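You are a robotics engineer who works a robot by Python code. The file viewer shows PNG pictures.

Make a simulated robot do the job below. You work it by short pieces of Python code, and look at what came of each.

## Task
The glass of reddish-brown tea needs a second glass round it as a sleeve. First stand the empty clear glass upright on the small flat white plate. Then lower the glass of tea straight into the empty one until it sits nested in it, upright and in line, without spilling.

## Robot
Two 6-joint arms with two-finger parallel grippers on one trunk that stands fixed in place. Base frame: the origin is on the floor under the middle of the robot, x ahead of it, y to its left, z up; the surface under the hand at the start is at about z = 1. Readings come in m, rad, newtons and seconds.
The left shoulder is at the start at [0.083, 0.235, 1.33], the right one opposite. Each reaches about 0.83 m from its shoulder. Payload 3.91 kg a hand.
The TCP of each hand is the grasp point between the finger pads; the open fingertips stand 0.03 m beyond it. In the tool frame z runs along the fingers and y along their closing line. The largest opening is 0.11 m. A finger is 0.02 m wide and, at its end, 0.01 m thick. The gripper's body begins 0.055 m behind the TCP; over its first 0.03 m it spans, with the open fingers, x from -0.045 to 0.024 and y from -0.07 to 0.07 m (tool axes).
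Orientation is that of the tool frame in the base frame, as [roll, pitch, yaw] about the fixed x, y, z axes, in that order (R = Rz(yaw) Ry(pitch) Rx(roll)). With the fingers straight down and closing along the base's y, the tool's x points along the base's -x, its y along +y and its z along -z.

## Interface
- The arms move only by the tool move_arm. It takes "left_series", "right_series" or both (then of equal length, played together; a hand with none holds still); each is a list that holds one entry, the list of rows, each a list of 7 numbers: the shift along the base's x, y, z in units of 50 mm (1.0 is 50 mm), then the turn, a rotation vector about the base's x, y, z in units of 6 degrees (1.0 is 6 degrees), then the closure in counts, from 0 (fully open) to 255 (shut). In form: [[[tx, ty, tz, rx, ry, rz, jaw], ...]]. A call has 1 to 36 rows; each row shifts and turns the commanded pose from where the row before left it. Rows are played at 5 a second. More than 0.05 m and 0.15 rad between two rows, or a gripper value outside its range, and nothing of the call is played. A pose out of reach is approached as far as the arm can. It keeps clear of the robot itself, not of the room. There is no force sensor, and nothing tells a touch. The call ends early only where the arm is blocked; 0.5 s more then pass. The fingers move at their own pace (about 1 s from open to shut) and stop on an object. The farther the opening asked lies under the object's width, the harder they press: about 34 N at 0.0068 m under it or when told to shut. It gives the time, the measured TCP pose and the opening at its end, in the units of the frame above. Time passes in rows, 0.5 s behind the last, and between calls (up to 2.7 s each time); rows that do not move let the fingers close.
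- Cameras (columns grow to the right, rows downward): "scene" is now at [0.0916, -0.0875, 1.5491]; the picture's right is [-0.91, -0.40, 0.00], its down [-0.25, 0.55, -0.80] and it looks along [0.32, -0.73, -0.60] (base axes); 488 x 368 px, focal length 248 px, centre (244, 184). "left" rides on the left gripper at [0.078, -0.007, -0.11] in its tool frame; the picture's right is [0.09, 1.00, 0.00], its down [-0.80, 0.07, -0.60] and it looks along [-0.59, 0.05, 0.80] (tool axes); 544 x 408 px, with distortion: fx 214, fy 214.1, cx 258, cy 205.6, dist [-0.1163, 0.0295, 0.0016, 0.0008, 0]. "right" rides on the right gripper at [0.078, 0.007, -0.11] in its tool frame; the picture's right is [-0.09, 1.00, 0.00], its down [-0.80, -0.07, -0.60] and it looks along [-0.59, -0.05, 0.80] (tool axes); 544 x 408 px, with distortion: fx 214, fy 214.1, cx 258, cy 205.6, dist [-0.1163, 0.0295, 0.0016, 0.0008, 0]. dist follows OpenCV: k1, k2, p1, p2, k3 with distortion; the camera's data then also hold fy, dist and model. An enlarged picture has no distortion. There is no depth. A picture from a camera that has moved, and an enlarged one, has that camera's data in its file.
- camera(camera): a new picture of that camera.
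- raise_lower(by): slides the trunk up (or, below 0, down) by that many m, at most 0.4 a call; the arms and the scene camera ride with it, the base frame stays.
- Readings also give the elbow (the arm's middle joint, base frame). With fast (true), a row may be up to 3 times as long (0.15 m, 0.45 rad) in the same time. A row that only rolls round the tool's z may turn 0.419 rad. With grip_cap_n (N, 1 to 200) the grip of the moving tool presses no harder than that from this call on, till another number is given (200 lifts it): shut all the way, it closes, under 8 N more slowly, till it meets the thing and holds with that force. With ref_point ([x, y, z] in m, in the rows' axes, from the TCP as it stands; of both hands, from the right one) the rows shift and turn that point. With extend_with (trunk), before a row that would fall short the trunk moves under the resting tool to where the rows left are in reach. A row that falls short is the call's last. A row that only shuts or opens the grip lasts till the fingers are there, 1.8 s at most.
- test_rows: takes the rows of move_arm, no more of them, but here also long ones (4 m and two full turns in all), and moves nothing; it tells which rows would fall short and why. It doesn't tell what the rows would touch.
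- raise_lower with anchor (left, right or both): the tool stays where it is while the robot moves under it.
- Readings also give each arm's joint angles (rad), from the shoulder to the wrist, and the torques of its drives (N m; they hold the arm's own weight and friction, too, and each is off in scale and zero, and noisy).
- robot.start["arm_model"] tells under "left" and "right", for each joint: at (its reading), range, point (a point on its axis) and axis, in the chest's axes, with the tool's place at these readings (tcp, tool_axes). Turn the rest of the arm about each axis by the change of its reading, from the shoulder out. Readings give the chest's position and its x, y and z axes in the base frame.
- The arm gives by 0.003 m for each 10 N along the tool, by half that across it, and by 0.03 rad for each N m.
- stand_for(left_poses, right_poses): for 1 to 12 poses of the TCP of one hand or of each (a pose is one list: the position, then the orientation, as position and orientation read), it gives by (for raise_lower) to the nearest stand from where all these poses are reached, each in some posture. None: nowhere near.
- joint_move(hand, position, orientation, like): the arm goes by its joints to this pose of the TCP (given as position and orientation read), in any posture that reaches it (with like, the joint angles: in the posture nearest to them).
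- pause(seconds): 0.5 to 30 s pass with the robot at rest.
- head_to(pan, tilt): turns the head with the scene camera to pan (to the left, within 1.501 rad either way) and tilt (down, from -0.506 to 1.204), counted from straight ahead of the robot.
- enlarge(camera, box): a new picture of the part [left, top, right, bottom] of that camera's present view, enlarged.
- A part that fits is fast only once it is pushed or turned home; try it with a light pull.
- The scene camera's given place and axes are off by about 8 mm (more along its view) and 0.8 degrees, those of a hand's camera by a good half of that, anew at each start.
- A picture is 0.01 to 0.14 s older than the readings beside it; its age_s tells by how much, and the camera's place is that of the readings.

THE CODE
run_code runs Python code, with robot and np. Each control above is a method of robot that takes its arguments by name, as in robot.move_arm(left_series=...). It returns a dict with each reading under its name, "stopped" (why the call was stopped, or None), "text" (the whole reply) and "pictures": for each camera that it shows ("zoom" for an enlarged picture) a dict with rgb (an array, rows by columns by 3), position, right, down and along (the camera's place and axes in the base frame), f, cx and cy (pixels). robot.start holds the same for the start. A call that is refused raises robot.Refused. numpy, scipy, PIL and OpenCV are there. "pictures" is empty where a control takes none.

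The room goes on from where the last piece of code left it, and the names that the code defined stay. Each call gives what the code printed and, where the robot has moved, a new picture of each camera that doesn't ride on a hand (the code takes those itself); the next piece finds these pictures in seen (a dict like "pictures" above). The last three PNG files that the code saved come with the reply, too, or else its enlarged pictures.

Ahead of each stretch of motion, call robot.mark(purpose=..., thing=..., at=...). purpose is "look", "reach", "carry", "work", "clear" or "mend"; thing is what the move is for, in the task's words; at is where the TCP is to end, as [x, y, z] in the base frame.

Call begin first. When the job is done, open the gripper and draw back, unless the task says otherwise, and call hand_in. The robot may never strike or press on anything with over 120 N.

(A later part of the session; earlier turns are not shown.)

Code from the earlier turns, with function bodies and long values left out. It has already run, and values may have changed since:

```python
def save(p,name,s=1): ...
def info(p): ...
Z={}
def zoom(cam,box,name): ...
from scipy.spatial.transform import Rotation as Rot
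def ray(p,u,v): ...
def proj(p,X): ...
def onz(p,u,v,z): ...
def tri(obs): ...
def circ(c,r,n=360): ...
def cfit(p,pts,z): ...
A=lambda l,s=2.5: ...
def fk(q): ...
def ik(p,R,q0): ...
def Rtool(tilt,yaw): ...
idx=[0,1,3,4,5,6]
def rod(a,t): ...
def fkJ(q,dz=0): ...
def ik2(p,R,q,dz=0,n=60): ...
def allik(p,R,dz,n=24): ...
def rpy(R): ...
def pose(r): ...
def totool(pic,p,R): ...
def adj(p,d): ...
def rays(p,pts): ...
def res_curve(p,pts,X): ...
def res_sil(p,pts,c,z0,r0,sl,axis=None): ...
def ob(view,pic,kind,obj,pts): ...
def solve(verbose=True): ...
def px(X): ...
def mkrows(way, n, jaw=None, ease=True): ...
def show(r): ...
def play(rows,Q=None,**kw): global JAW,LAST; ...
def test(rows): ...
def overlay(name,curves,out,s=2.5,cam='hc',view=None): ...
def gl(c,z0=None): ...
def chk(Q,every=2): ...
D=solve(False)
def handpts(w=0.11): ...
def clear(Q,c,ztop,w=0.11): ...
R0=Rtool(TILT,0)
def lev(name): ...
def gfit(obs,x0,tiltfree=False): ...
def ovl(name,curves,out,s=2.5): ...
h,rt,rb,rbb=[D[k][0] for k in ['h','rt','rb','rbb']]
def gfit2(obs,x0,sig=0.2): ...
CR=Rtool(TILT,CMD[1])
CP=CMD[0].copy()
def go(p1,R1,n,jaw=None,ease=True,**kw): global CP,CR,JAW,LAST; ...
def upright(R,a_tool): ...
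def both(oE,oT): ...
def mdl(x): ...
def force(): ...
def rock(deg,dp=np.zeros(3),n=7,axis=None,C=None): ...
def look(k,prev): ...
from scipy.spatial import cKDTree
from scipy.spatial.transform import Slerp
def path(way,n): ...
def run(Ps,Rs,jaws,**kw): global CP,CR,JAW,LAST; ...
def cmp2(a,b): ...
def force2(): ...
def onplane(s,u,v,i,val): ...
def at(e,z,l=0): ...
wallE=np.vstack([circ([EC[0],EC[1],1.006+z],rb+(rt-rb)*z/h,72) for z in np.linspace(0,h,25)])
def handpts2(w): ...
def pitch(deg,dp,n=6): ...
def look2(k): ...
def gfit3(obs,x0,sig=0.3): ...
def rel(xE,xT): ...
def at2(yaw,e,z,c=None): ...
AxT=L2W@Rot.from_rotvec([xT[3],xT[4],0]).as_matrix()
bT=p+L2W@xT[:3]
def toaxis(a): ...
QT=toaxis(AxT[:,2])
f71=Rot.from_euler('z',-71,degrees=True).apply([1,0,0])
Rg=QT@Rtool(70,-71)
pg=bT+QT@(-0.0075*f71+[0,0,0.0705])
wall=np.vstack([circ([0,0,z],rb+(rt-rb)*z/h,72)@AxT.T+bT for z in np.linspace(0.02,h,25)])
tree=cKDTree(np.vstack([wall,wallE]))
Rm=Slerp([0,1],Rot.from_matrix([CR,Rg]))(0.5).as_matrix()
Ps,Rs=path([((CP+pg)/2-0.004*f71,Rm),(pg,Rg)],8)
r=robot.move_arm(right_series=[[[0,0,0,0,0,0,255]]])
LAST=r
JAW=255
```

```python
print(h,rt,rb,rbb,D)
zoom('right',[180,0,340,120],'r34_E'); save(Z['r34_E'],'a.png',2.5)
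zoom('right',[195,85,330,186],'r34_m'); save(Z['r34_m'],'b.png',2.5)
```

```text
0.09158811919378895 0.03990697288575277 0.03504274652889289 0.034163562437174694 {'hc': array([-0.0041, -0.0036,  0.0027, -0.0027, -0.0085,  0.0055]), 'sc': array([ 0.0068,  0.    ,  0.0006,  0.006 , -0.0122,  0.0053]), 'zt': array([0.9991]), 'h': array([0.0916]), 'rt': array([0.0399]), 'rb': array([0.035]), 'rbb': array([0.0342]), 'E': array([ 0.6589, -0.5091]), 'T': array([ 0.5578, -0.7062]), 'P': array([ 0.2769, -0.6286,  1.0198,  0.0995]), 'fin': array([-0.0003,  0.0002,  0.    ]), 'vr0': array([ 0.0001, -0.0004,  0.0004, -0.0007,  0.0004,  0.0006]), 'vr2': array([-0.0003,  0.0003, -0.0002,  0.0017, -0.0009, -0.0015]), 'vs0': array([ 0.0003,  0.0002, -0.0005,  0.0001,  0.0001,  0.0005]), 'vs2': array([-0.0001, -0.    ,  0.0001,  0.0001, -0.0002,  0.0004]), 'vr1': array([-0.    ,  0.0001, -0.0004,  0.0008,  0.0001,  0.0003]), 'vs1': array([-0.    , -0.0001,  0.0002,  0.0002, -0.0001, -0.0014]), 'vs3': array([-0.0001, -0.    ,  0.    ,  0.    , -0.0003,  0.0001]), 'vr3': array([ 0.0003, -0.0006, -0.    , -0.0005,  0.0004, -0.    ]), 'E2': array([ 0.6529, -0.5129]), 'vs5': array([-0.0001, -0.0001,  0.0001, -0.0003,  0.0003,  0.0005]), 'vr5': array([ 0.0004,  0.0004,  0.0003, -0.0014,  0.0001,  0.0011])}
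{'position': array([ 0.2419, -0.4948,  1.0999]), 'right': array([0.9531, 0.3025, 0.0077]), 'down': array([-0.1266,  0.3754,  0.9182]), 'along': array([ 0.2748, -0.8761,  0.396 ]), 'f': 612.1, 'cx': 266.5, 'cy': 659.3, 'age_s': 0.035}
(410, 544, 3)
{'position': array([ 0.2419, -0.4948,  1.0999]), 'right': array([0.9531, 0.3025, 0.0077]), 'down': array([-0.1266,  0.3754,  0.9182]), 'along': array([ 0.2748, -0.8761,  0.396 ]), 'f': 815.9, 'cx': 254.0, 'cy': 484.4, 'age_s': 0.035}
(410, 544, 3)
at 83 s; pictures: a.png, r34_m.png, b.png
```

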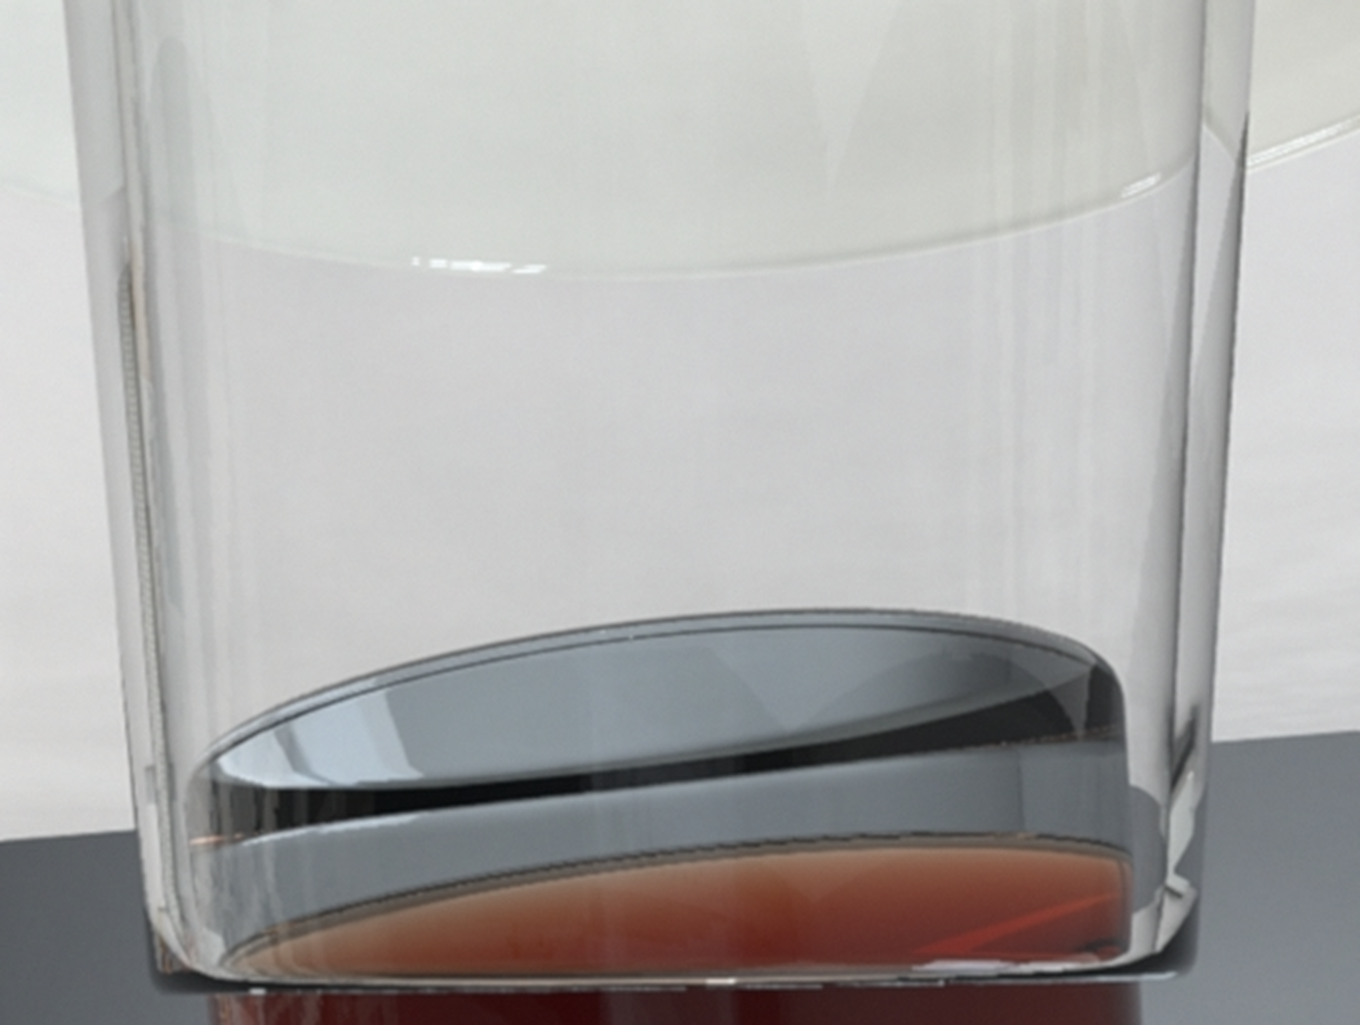

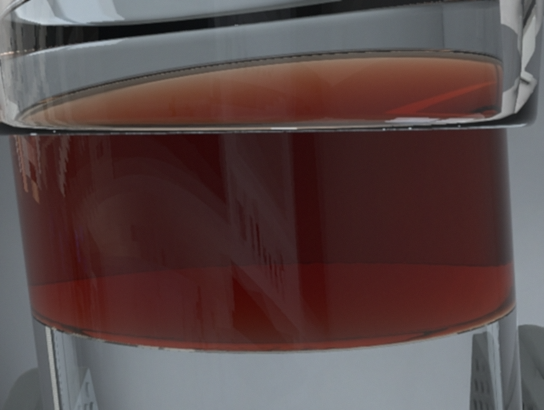

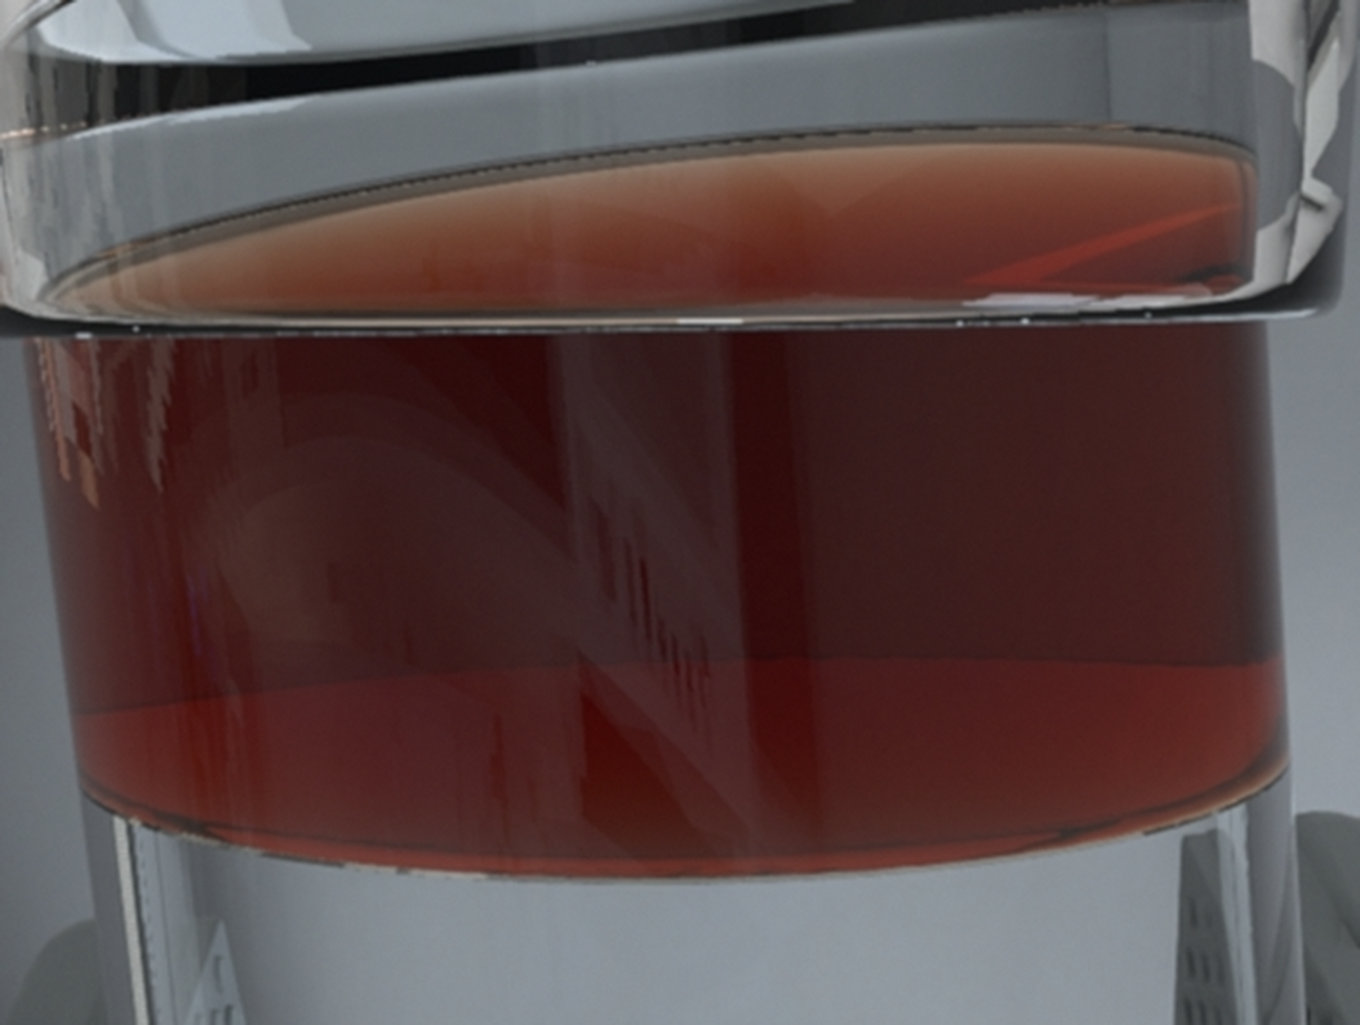

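```python
xE=gfit3([('r34_E','sil',A([(65,10),(81,200),(97,400),(112,600),(128,800),(141,920),(1255,10),(1244,200),(1231,400),(1220,600),(1210,760),(1199,920)])),
 ('r34_E','rim',A([(300,995),(500,992),(700,989),(900,985),(1100,981)]))],[0.0,0,-0.145,0.07,0.12])
xT=gfit3([('r34_m','sil',A([(24,345),(42,480),(60,610),(76,730),(92,880),(1266,330),(1274,480),(1282,620),(1290,760),(1297,860)])),
 ('r34_top','sil',A([(201,10),(212,100),(225,200),(236,290),(1092,10),(1099,100),(1106,200),(1113,350),(1120,500)])),
 ('r34_E','base',A([(300,703),(400,668),(500,643),(600,626),(700,614),(800,608),(900,610),(1000,621),(1060,637)])),
 ('r34_top','farrim',A([(370,692),(440,630),(520,606),(600,585),(700,571),(800,570),(900,580),(1000,600)]))],[0.0075,0,-0.07,0,0])
rel(xE,xT)
ovl('r34_gap',[(c,(0,255,0)) for c in mdl(xE)]+[(c,(255,255,0)) for c in mdl(xT)],'a.png')
ovl('r34_top',[(c,(255,255,0)) for c in mdl(xT)],'b.png')
```

```text
base [  -4.8    7.2 -144.7] tilt deg [4.59 6.38] sd [0.65 0.2  0.29] [0.16 0.56] rms 0.31
base [  6.7  -0.4 -69.8] tilt deg [-0.59  0.6 ] sd [0.22 0.11 0.07] [0.15 0.19] rms 0.63
E base [ 0.2807 -0.6283  1.0078] top [ 0.2802 -0.6276  1.0994] axis [-0.0055  0.0079  1.    ]
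T base [ 0.2798 -0.631   1.0838] top [ 0.2841 -0.6189  1.1745] axis [0.047  0.1322 0.9901]
tea in sleeve: offset mm [ 3.  -1.6] depth 15.6 lean deg (fwd,left) [-5.8  5.2]
at 83 s; pictures: a.png, b.png
```

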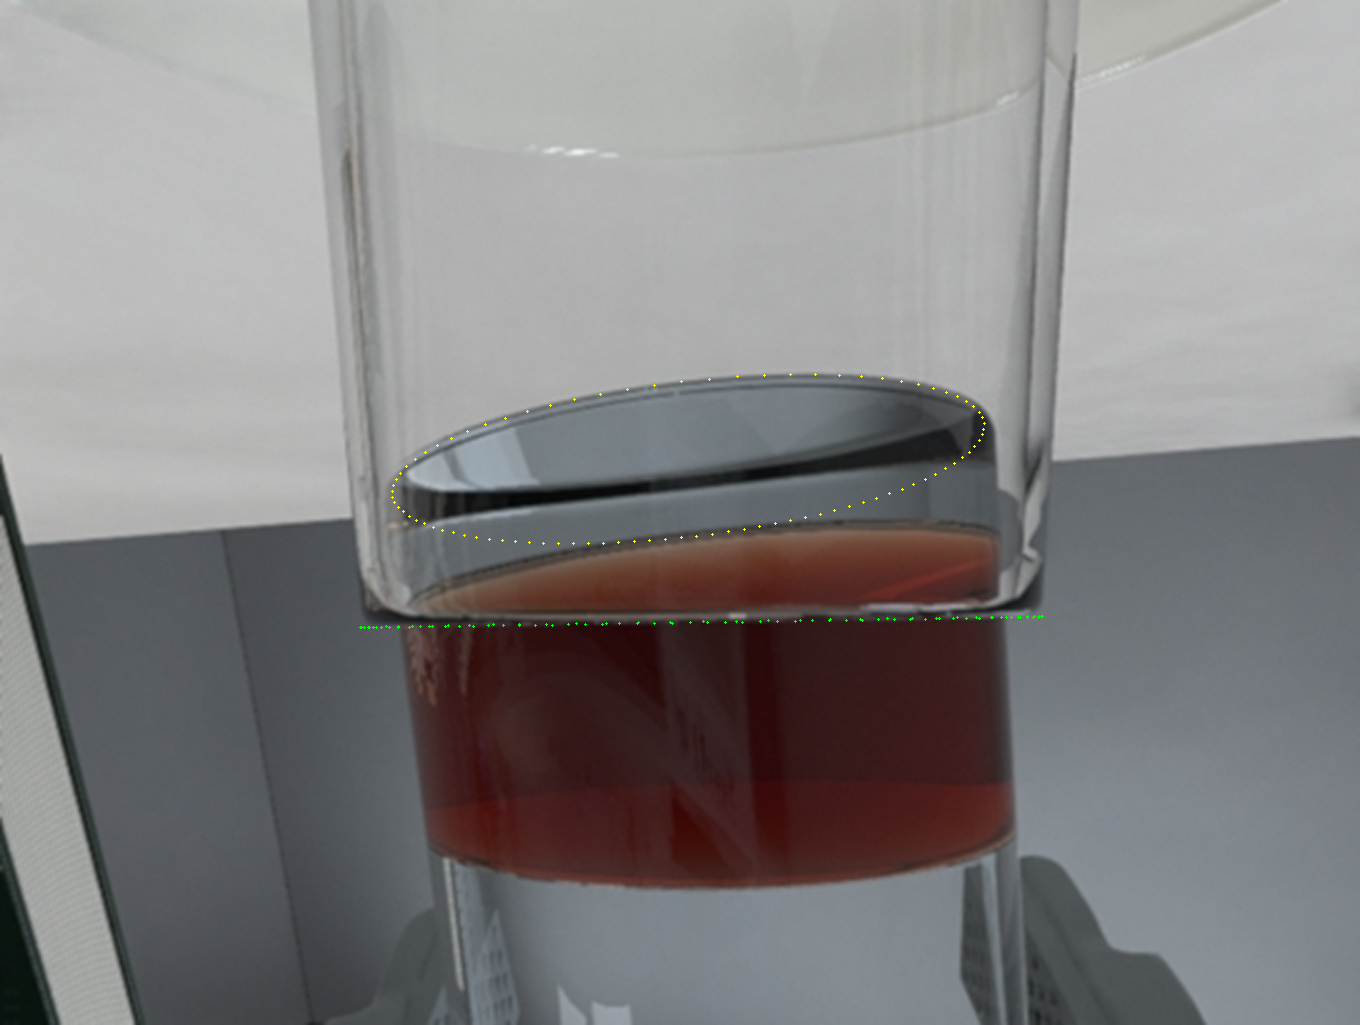

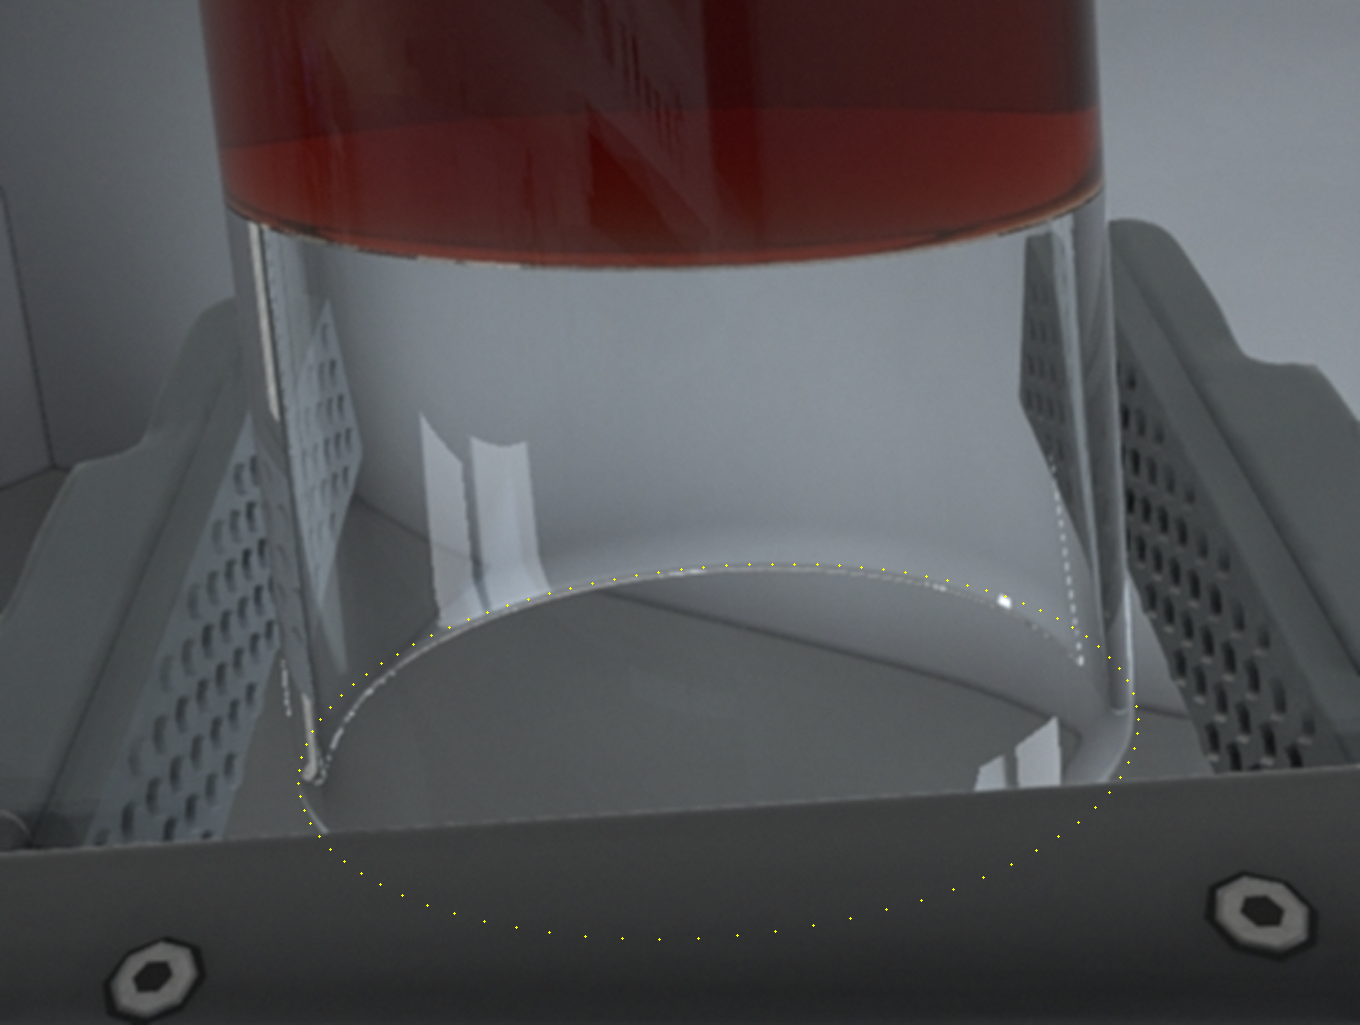

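```python
def world(x):
    p,R=pose(LAST); L2W=R@R0.T; Ax=Rot.from_rotvec([x[3],x[4],0]).as_matrix(); return p+L2W@x[:3], L2W@Ax[:,2]
bE,aE=world(xE); bT,aT=world(xT)
topE=bE+aE*h
pm,Rm=pose(LAST)
Qr=toaxis(aT).T
tgt=topE-np.array([0,0,0.008])
p1m=tgt+Qr@(pm-bT)
print('measured target',p1m,'cmd',p1m+(CP-pm))
p1=p1m+(CP-pm)*0.5; R1=Qr@Rm
print(rpy(R1),rpy(Rtool(70,-71)),np.degrees(Rot.from_matrix(R1@Rtool(70,-71).T).as_rotvec()))
robot.mark(purpose='mend',thing='glass of tea',at=[float(v) for v in p1])
go(p1,R1,10)
look(35,34)
```

```text
measured target [ 0.2776 -0.6207  1.1611] cmd [ 0.2765 -0.6194  1.1607]
[3.110841274567499, 1.2319715165838785, 1.8719720395739188] [-3.1415926535897927, 1.2217304763960306, 1.9024088846738194] [-0.3727 -0.7472 -0.0851]
t 85.1 None pos [ 0.277  -0.6209  1.1607] err mm [-0.  -0.8 -0.2] rot err [-0.0016 -0.0018 -0.0003] w 0.0772 tau [0.05, 11.44, -0.87, 3.42, -1.47, -0.44, 0.05]
{'position': array([ 0.2433, -0.4963,  1.1232]), 'right': array([0.9505, 0.2958, 0.0958]), 'down': array([-0.1744,  0.2523,  0.9518]), 'along': array([ 0.2574, -0.9213,  0.2914]), 'f': 397.8, 'cx': 279.0, 'cy': 419.9, 'age_s': 0.023}
(410, 544, 3)
{'position': array([ 0.2433, -0.4963,  1.1232]), 'right': array([0.9505, 0.2958, 0.0958]), 'down': array([-0.1744,  0.2523,  0.9518]), 'along': array([ 0.2574, -0.9213,  0.2914]), 'f': 593.4, 'cx': 251.3, 'cy': 203.9, 'age_s': 0.023}
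(410, 544, 3)
at 85 s; pictures: scene, cmp.png, a.png, b.png
```

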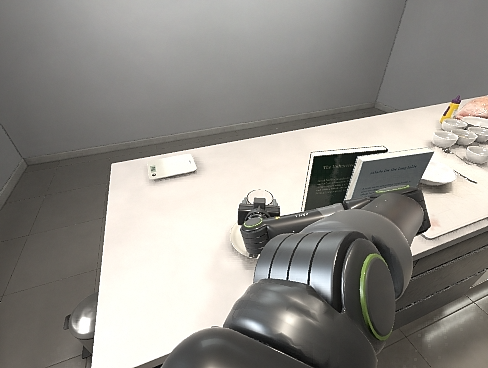

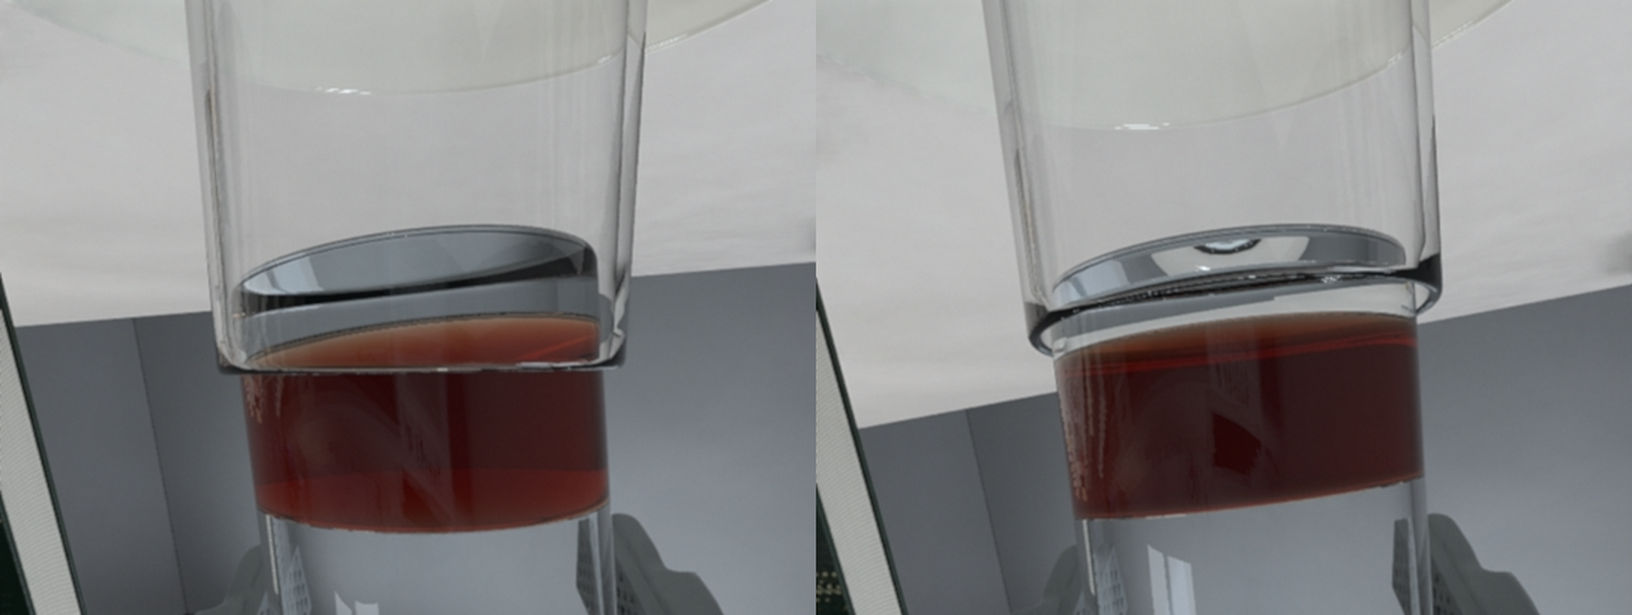

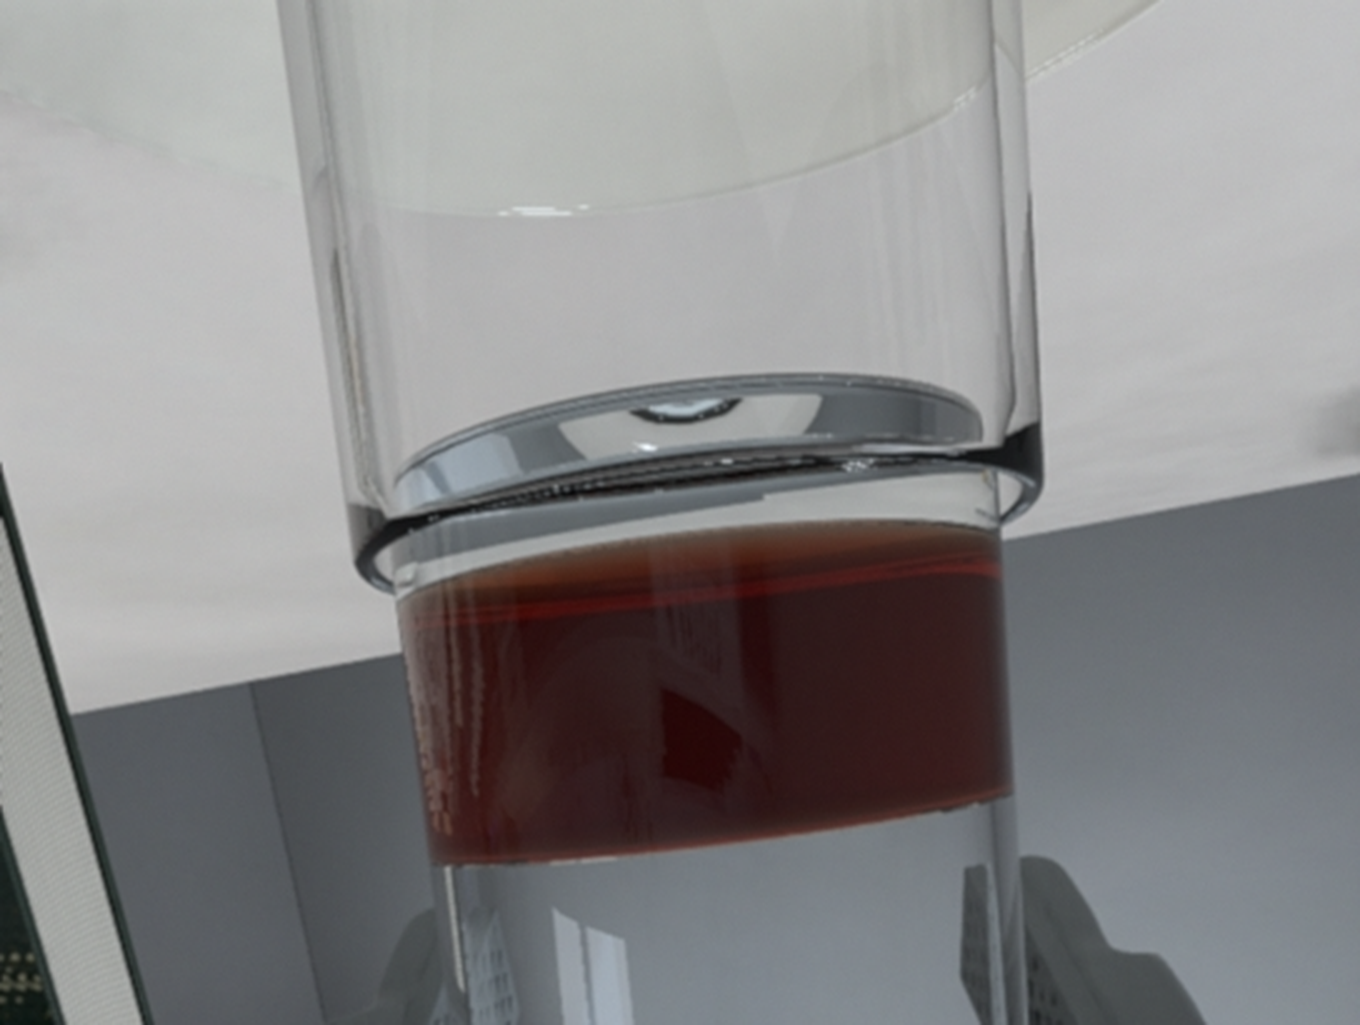

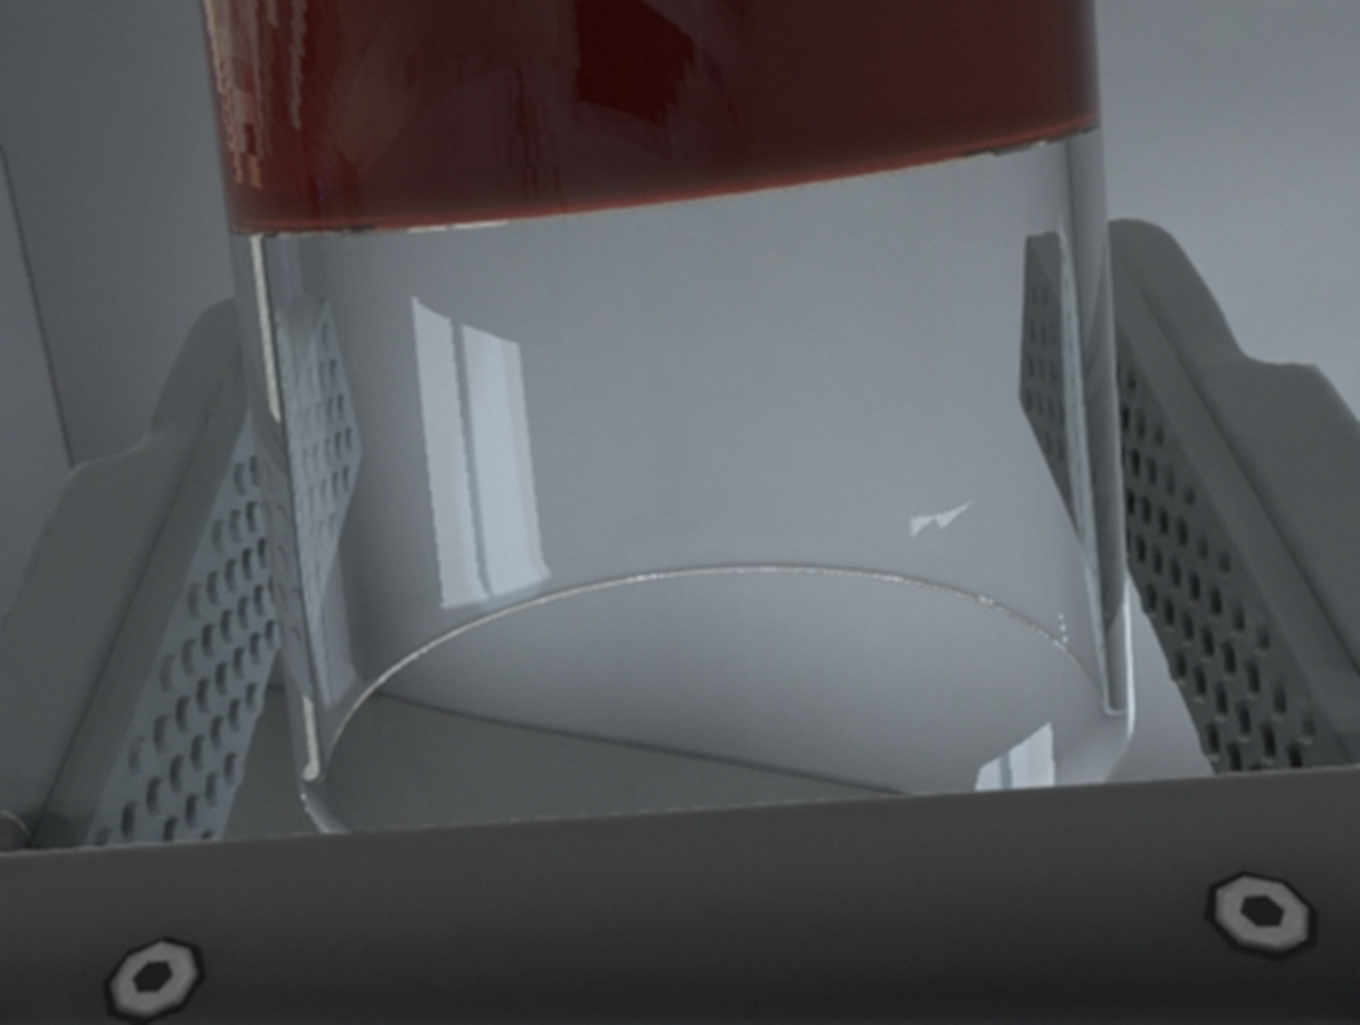

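```python
zoom('right',[175,0,340,124],'r35_E'); save(Z['r35_E'],'a.png',2.5)
zoom('right',[185,75,255,127],'r35_L'); save(Z['r35_L'],'b.png',2.5)
zoom('right',[265,65,335,117],'r35_R'); save(Z['r35_R'],'c.png',2.5)
print(LAST['right_joint angles'])
```

```text
{'position': array([ 0.2433, -0.4963,  1.1232]), 'right': array([0.9505, 0.2958, 0.0958]), 'down': array([-0.1744,  0.2523,  0.9518]), 'along': array([ 0.2574, -0.9213,  0.2914]), 'f': 593.6, 'cx': 274.5, 'cy': 640.1, 'age_s': 0.023}
(410, 544, 3)
{'position': array([ 0.2433, -0.4963,  1.1232]), 'right': array([0.9505, 0.2958, 0.0958]), 'down': array([-0.1744,  0.2523,  0.9518]), 'along': array([ 0.2574, -0.9213,  0.2914]), 'f': 1492.2, 'cx': 553.1, 'cy': 967.3, 'age_s': 0.023}
(410, 544, 3)
{'position': array([ 0.2433, -0.4963,  1.1232]), 'right': array([0.9505, 0.2958, 0.0958]), 'down': array([-0.1744,  0.2523,  0.9518]), 'along': array([ 0.2574, -0.9213,  0.2914]), 'f': 1463.8, 'cx': -33.5, 'cy': 1028.8, 'age_s': 0.023}
(410, 544, 3)
[-0.616, 1.121, 0.0, 2.166, -0.309, -1.534, 1.874]
at 85 s; pictures: b.png, r35_R.png, c.png
```

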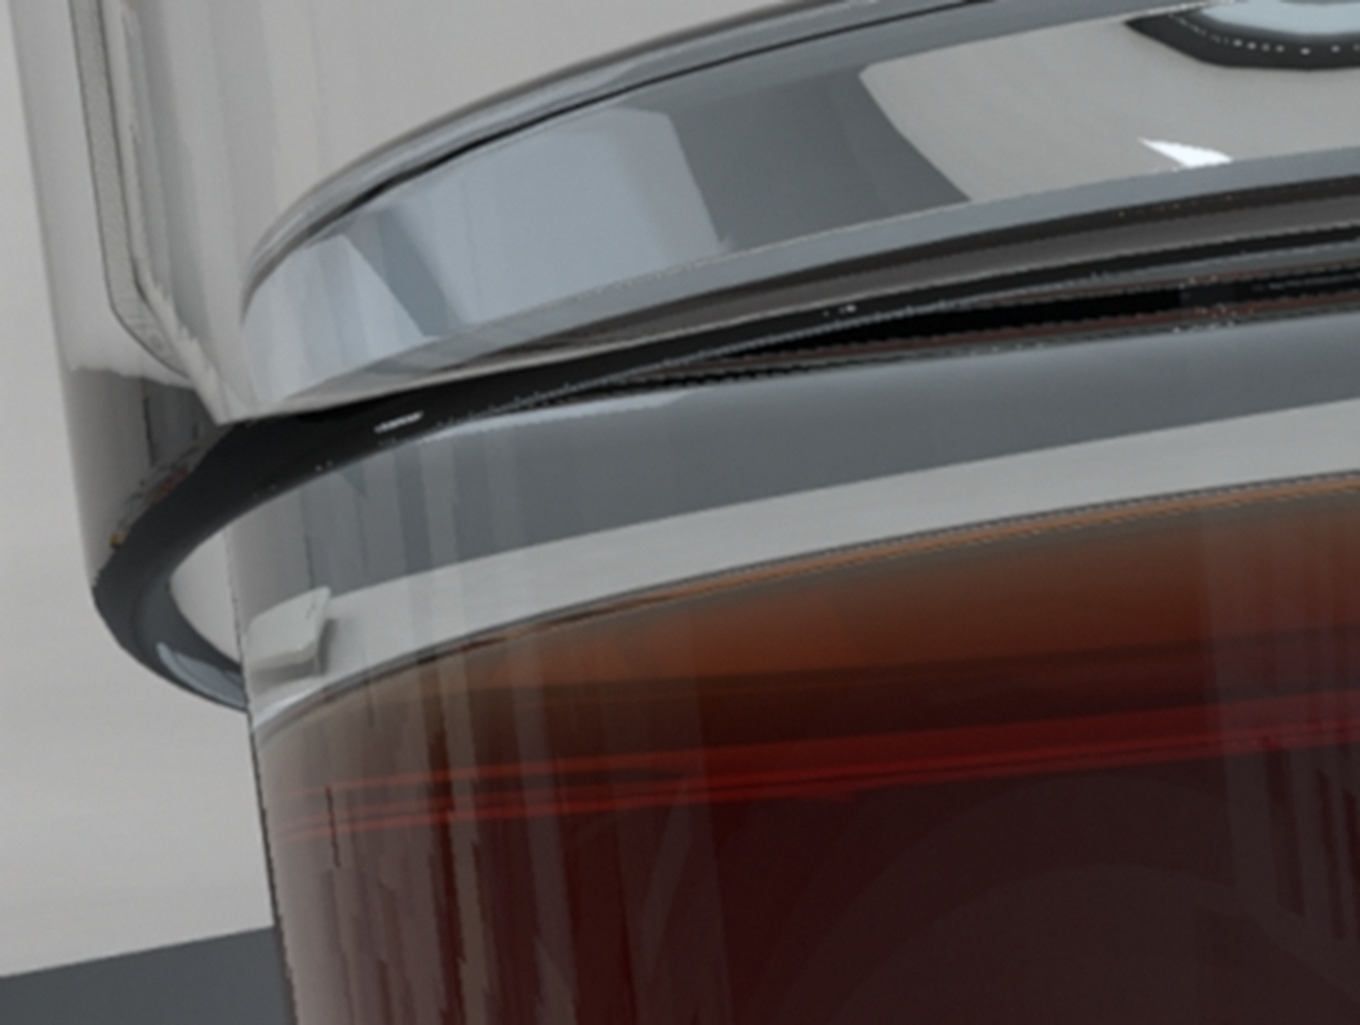

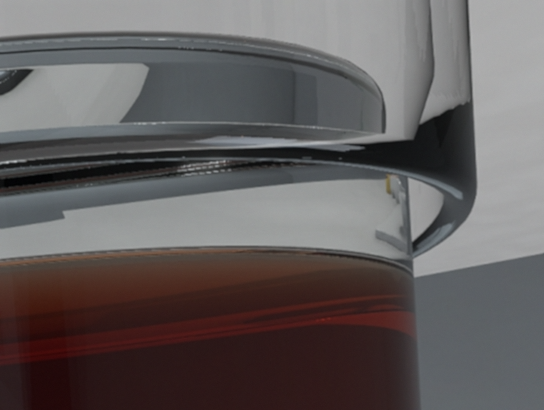

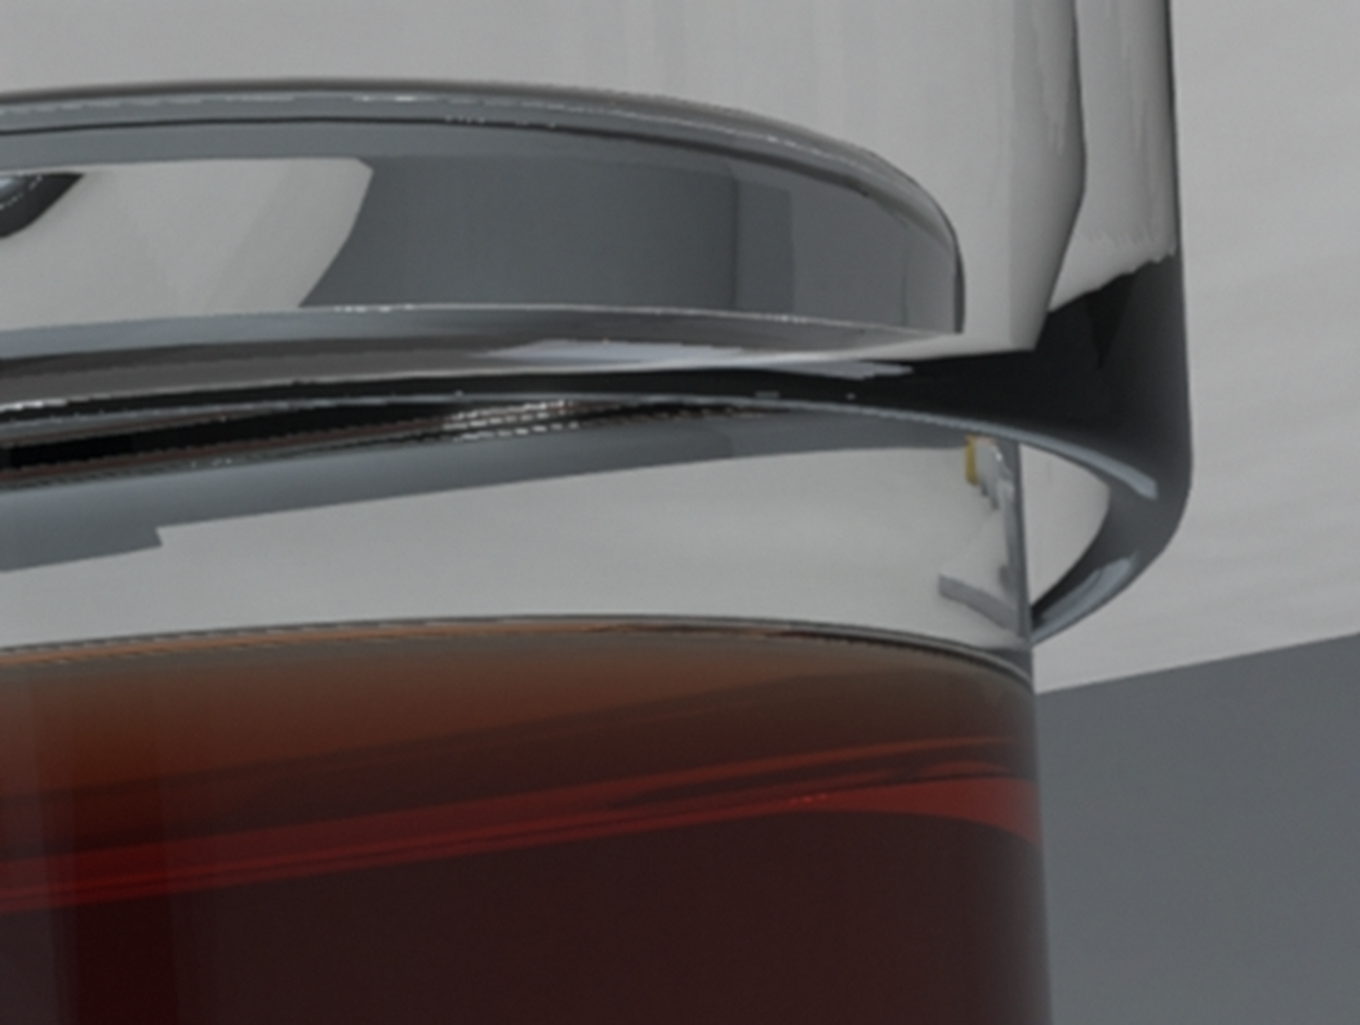

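```python
xE=gfit3([('r35_gap','sil',A([(277,10),(300,190),(325,360),(345,500),(1022,10),(1030,190),(1037,340)])),
 ('r35_L','sil',A([(5,10),(33,180),(60,350),(80,500)])),('r35_R','sil',A([(1170,10),(1178,180),(1186,350),(1191,440)])),
 ('r35_L','rimall',A([(120,640),(180,685),(240,708)])),('r35_R','rimall',A([(1170,545),(1110,600),(1045,638)]))],[0.006,0,-0.153,0,0])
xT2=gfit3([('r35_L','sil',A([(228,545),(240,630),(258,770),(275,900),(291,1010)])),('r35_R','sil',A([(1021,460),(1029,580),(1037,720),(1045,880),(1052,1010)])),
 ('r35_top','sil',A([(201,10),(212,100),(225,200),(236,290),(1094,10),(1100,100),(1106,200),(1113,350),(1120,500)])),
 ('r35_R','base',A([(100,88),(300,79),(500,83),(700,103),(800,126)])),
 ('r35_top','farrim',A([(370,692),(440,636),(520,606),(600,585),(700,571),(800,570),(900,580),(1000,604)]))],[0.0075,0,-0.07,0,0])
rel(xE,xT2); rel(xE,xT)
ovl('r35_E',[(c,(0,255,0)) for c in mdl(xE)]+[(c,(255,255,0)) for c in mdl(xT2)],'a.png')
```

```text
base [   6.9   -1.  -153.9] tilt deg [-0.7  -0.51] sd [0.65 0.09 0.04] [0.07 0.44] rms 0.86
base [  6.1  -0.3 -69.9] tilt deg [-0.52  0.83] sd [0.11 0.05 0.07] [0.11 0.14] rms 0.9
E base [ 0.2805 -0.629   1.0069] top [ 0.28   -0.6271  1.0984] axis [-0.0062  0.0205  0.9998]
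T base [ 0.2797 -0.6273  1.0909] top [ 0.2796 -0.6276  1.1825] axis [-0.0016 -0.0027  1.    ]
tea in sleeve: offset mm [-0.1 -0.3] depth 7.6 lean deg (fwd,left) [ 1.3 -0.2]
E base [ 0.2805 -0.629   1.0069] top [ 0.28   -0.6271  1.0984] axis [-0.0062  0.0205  0.9998]
T base [ 0.2798 -0.6279  1.091 ] top [ 0.2796 -0.6277  1.1826] axis [-0.0018  0.0016  1.    ]
tea in sleeve: offset mm [ 0.5 -0.4] depth 7.5 lean deg (fwd,left) [ 1.1 -0.1]
at 85 s; pictures: a.png
```

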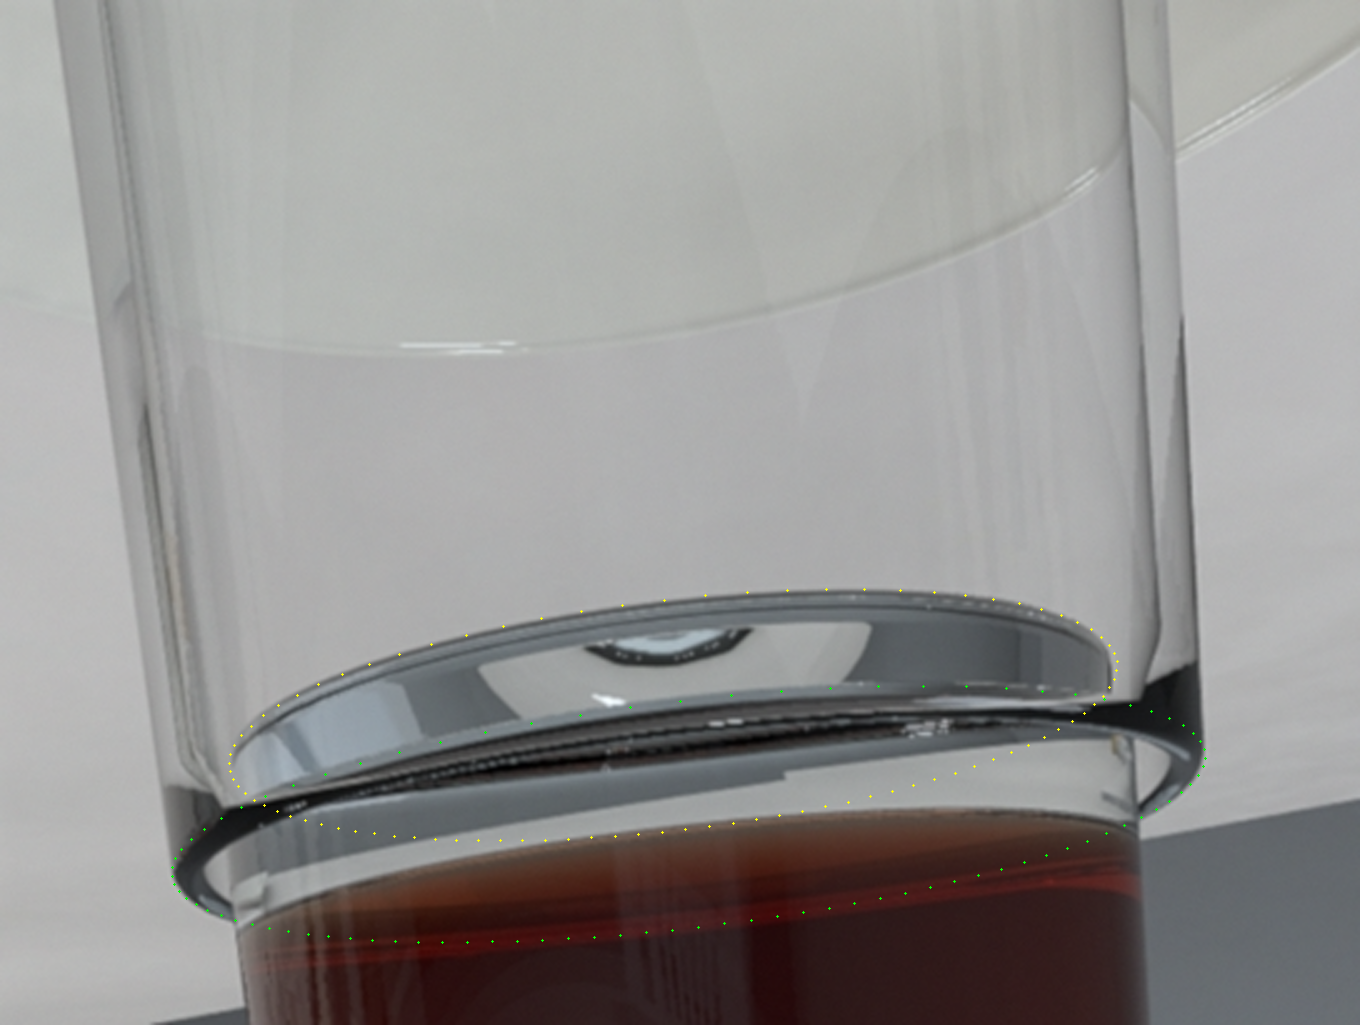

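```python
CE=np.array([0.2800,-0.6272,0])
def twist(deg,dp,n):
    Q_=Rot.from_euler('z',deg,degrees=True).as_matrix()
    return go(CE+Q_@(CP-CE)+np.array(dp,float),Q_@CR,n)
ref=np.array(LAST['right_joint torques'])[idx]
Q_=Rot.from_euler('z',-11,degrees=True).as_matrix()
pA=CE+Q_@(CP+np.array([0.0003,0.0004,0])-CE)+[0,0,-0.001]; pB=pA+[0,0,-0.0045]
robot.mark(purpose='carry',thing='glass of tea',at=[float(v) for v in pB])
u=(1-np.cos(np.pi*np.linspace(0,1,9)))/2
Ps=[CP+(pA-CP)*s for s in u]; Rs=[Rot.from_euler('z',-11*s,degrees=True).as_matrix()@CR for s in u]
for s in (0.2,0.5,0.8,1.0): Ps.append(pA+(pB-pA)*s); Rs.append(Rs[-1])
run(np.array(Ps),np.array(Rs),[255]*(len(Ps)-1)); force()
look(36,35)
```

```text
t 87.8 None pos [ 0.2785 -0.6201  1.1538] err mm [-0.3 -0.8 -1.6] rot err [0.0036 0.0035 0.0014] w 0.0772 tau [1.95, 11.47, -0.85, 3.4, -1.65, -0.27, 0.0]
force on hand (fwd,left,up) -0.7 -1.4 -0.8
{'position': array([ 0.2687, -0.4924,  1.1173]), 'right': array([0.9899, 0.1091, 0.0908]), 'down': array([-0.1181,  0.2785,  0.9531]), 'along': array([ 0.0787, -0.9543,  0.2886]), 'f': 397.8, 'cx': 279.0, 'cy': 419.9, 'age_s': 0.03}
(410, 544, 3)
{'position': array([ 0.2687, -0.4924,  1.1173]), 'right': array([0.9899, 0.1091, 0.0908]), 'down': array([-0.1181,  0.2785,  0.9531]), 'along': array([ 0.0787, -0.9543,  0.2886]), 'f': 593.4, 'cx': 251.3, 'cy': 203.9, 'age_s': 0.03}
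(410, 544, 3)
at 88 s; pictures: scene, cmp.png, a.png, b.png
```

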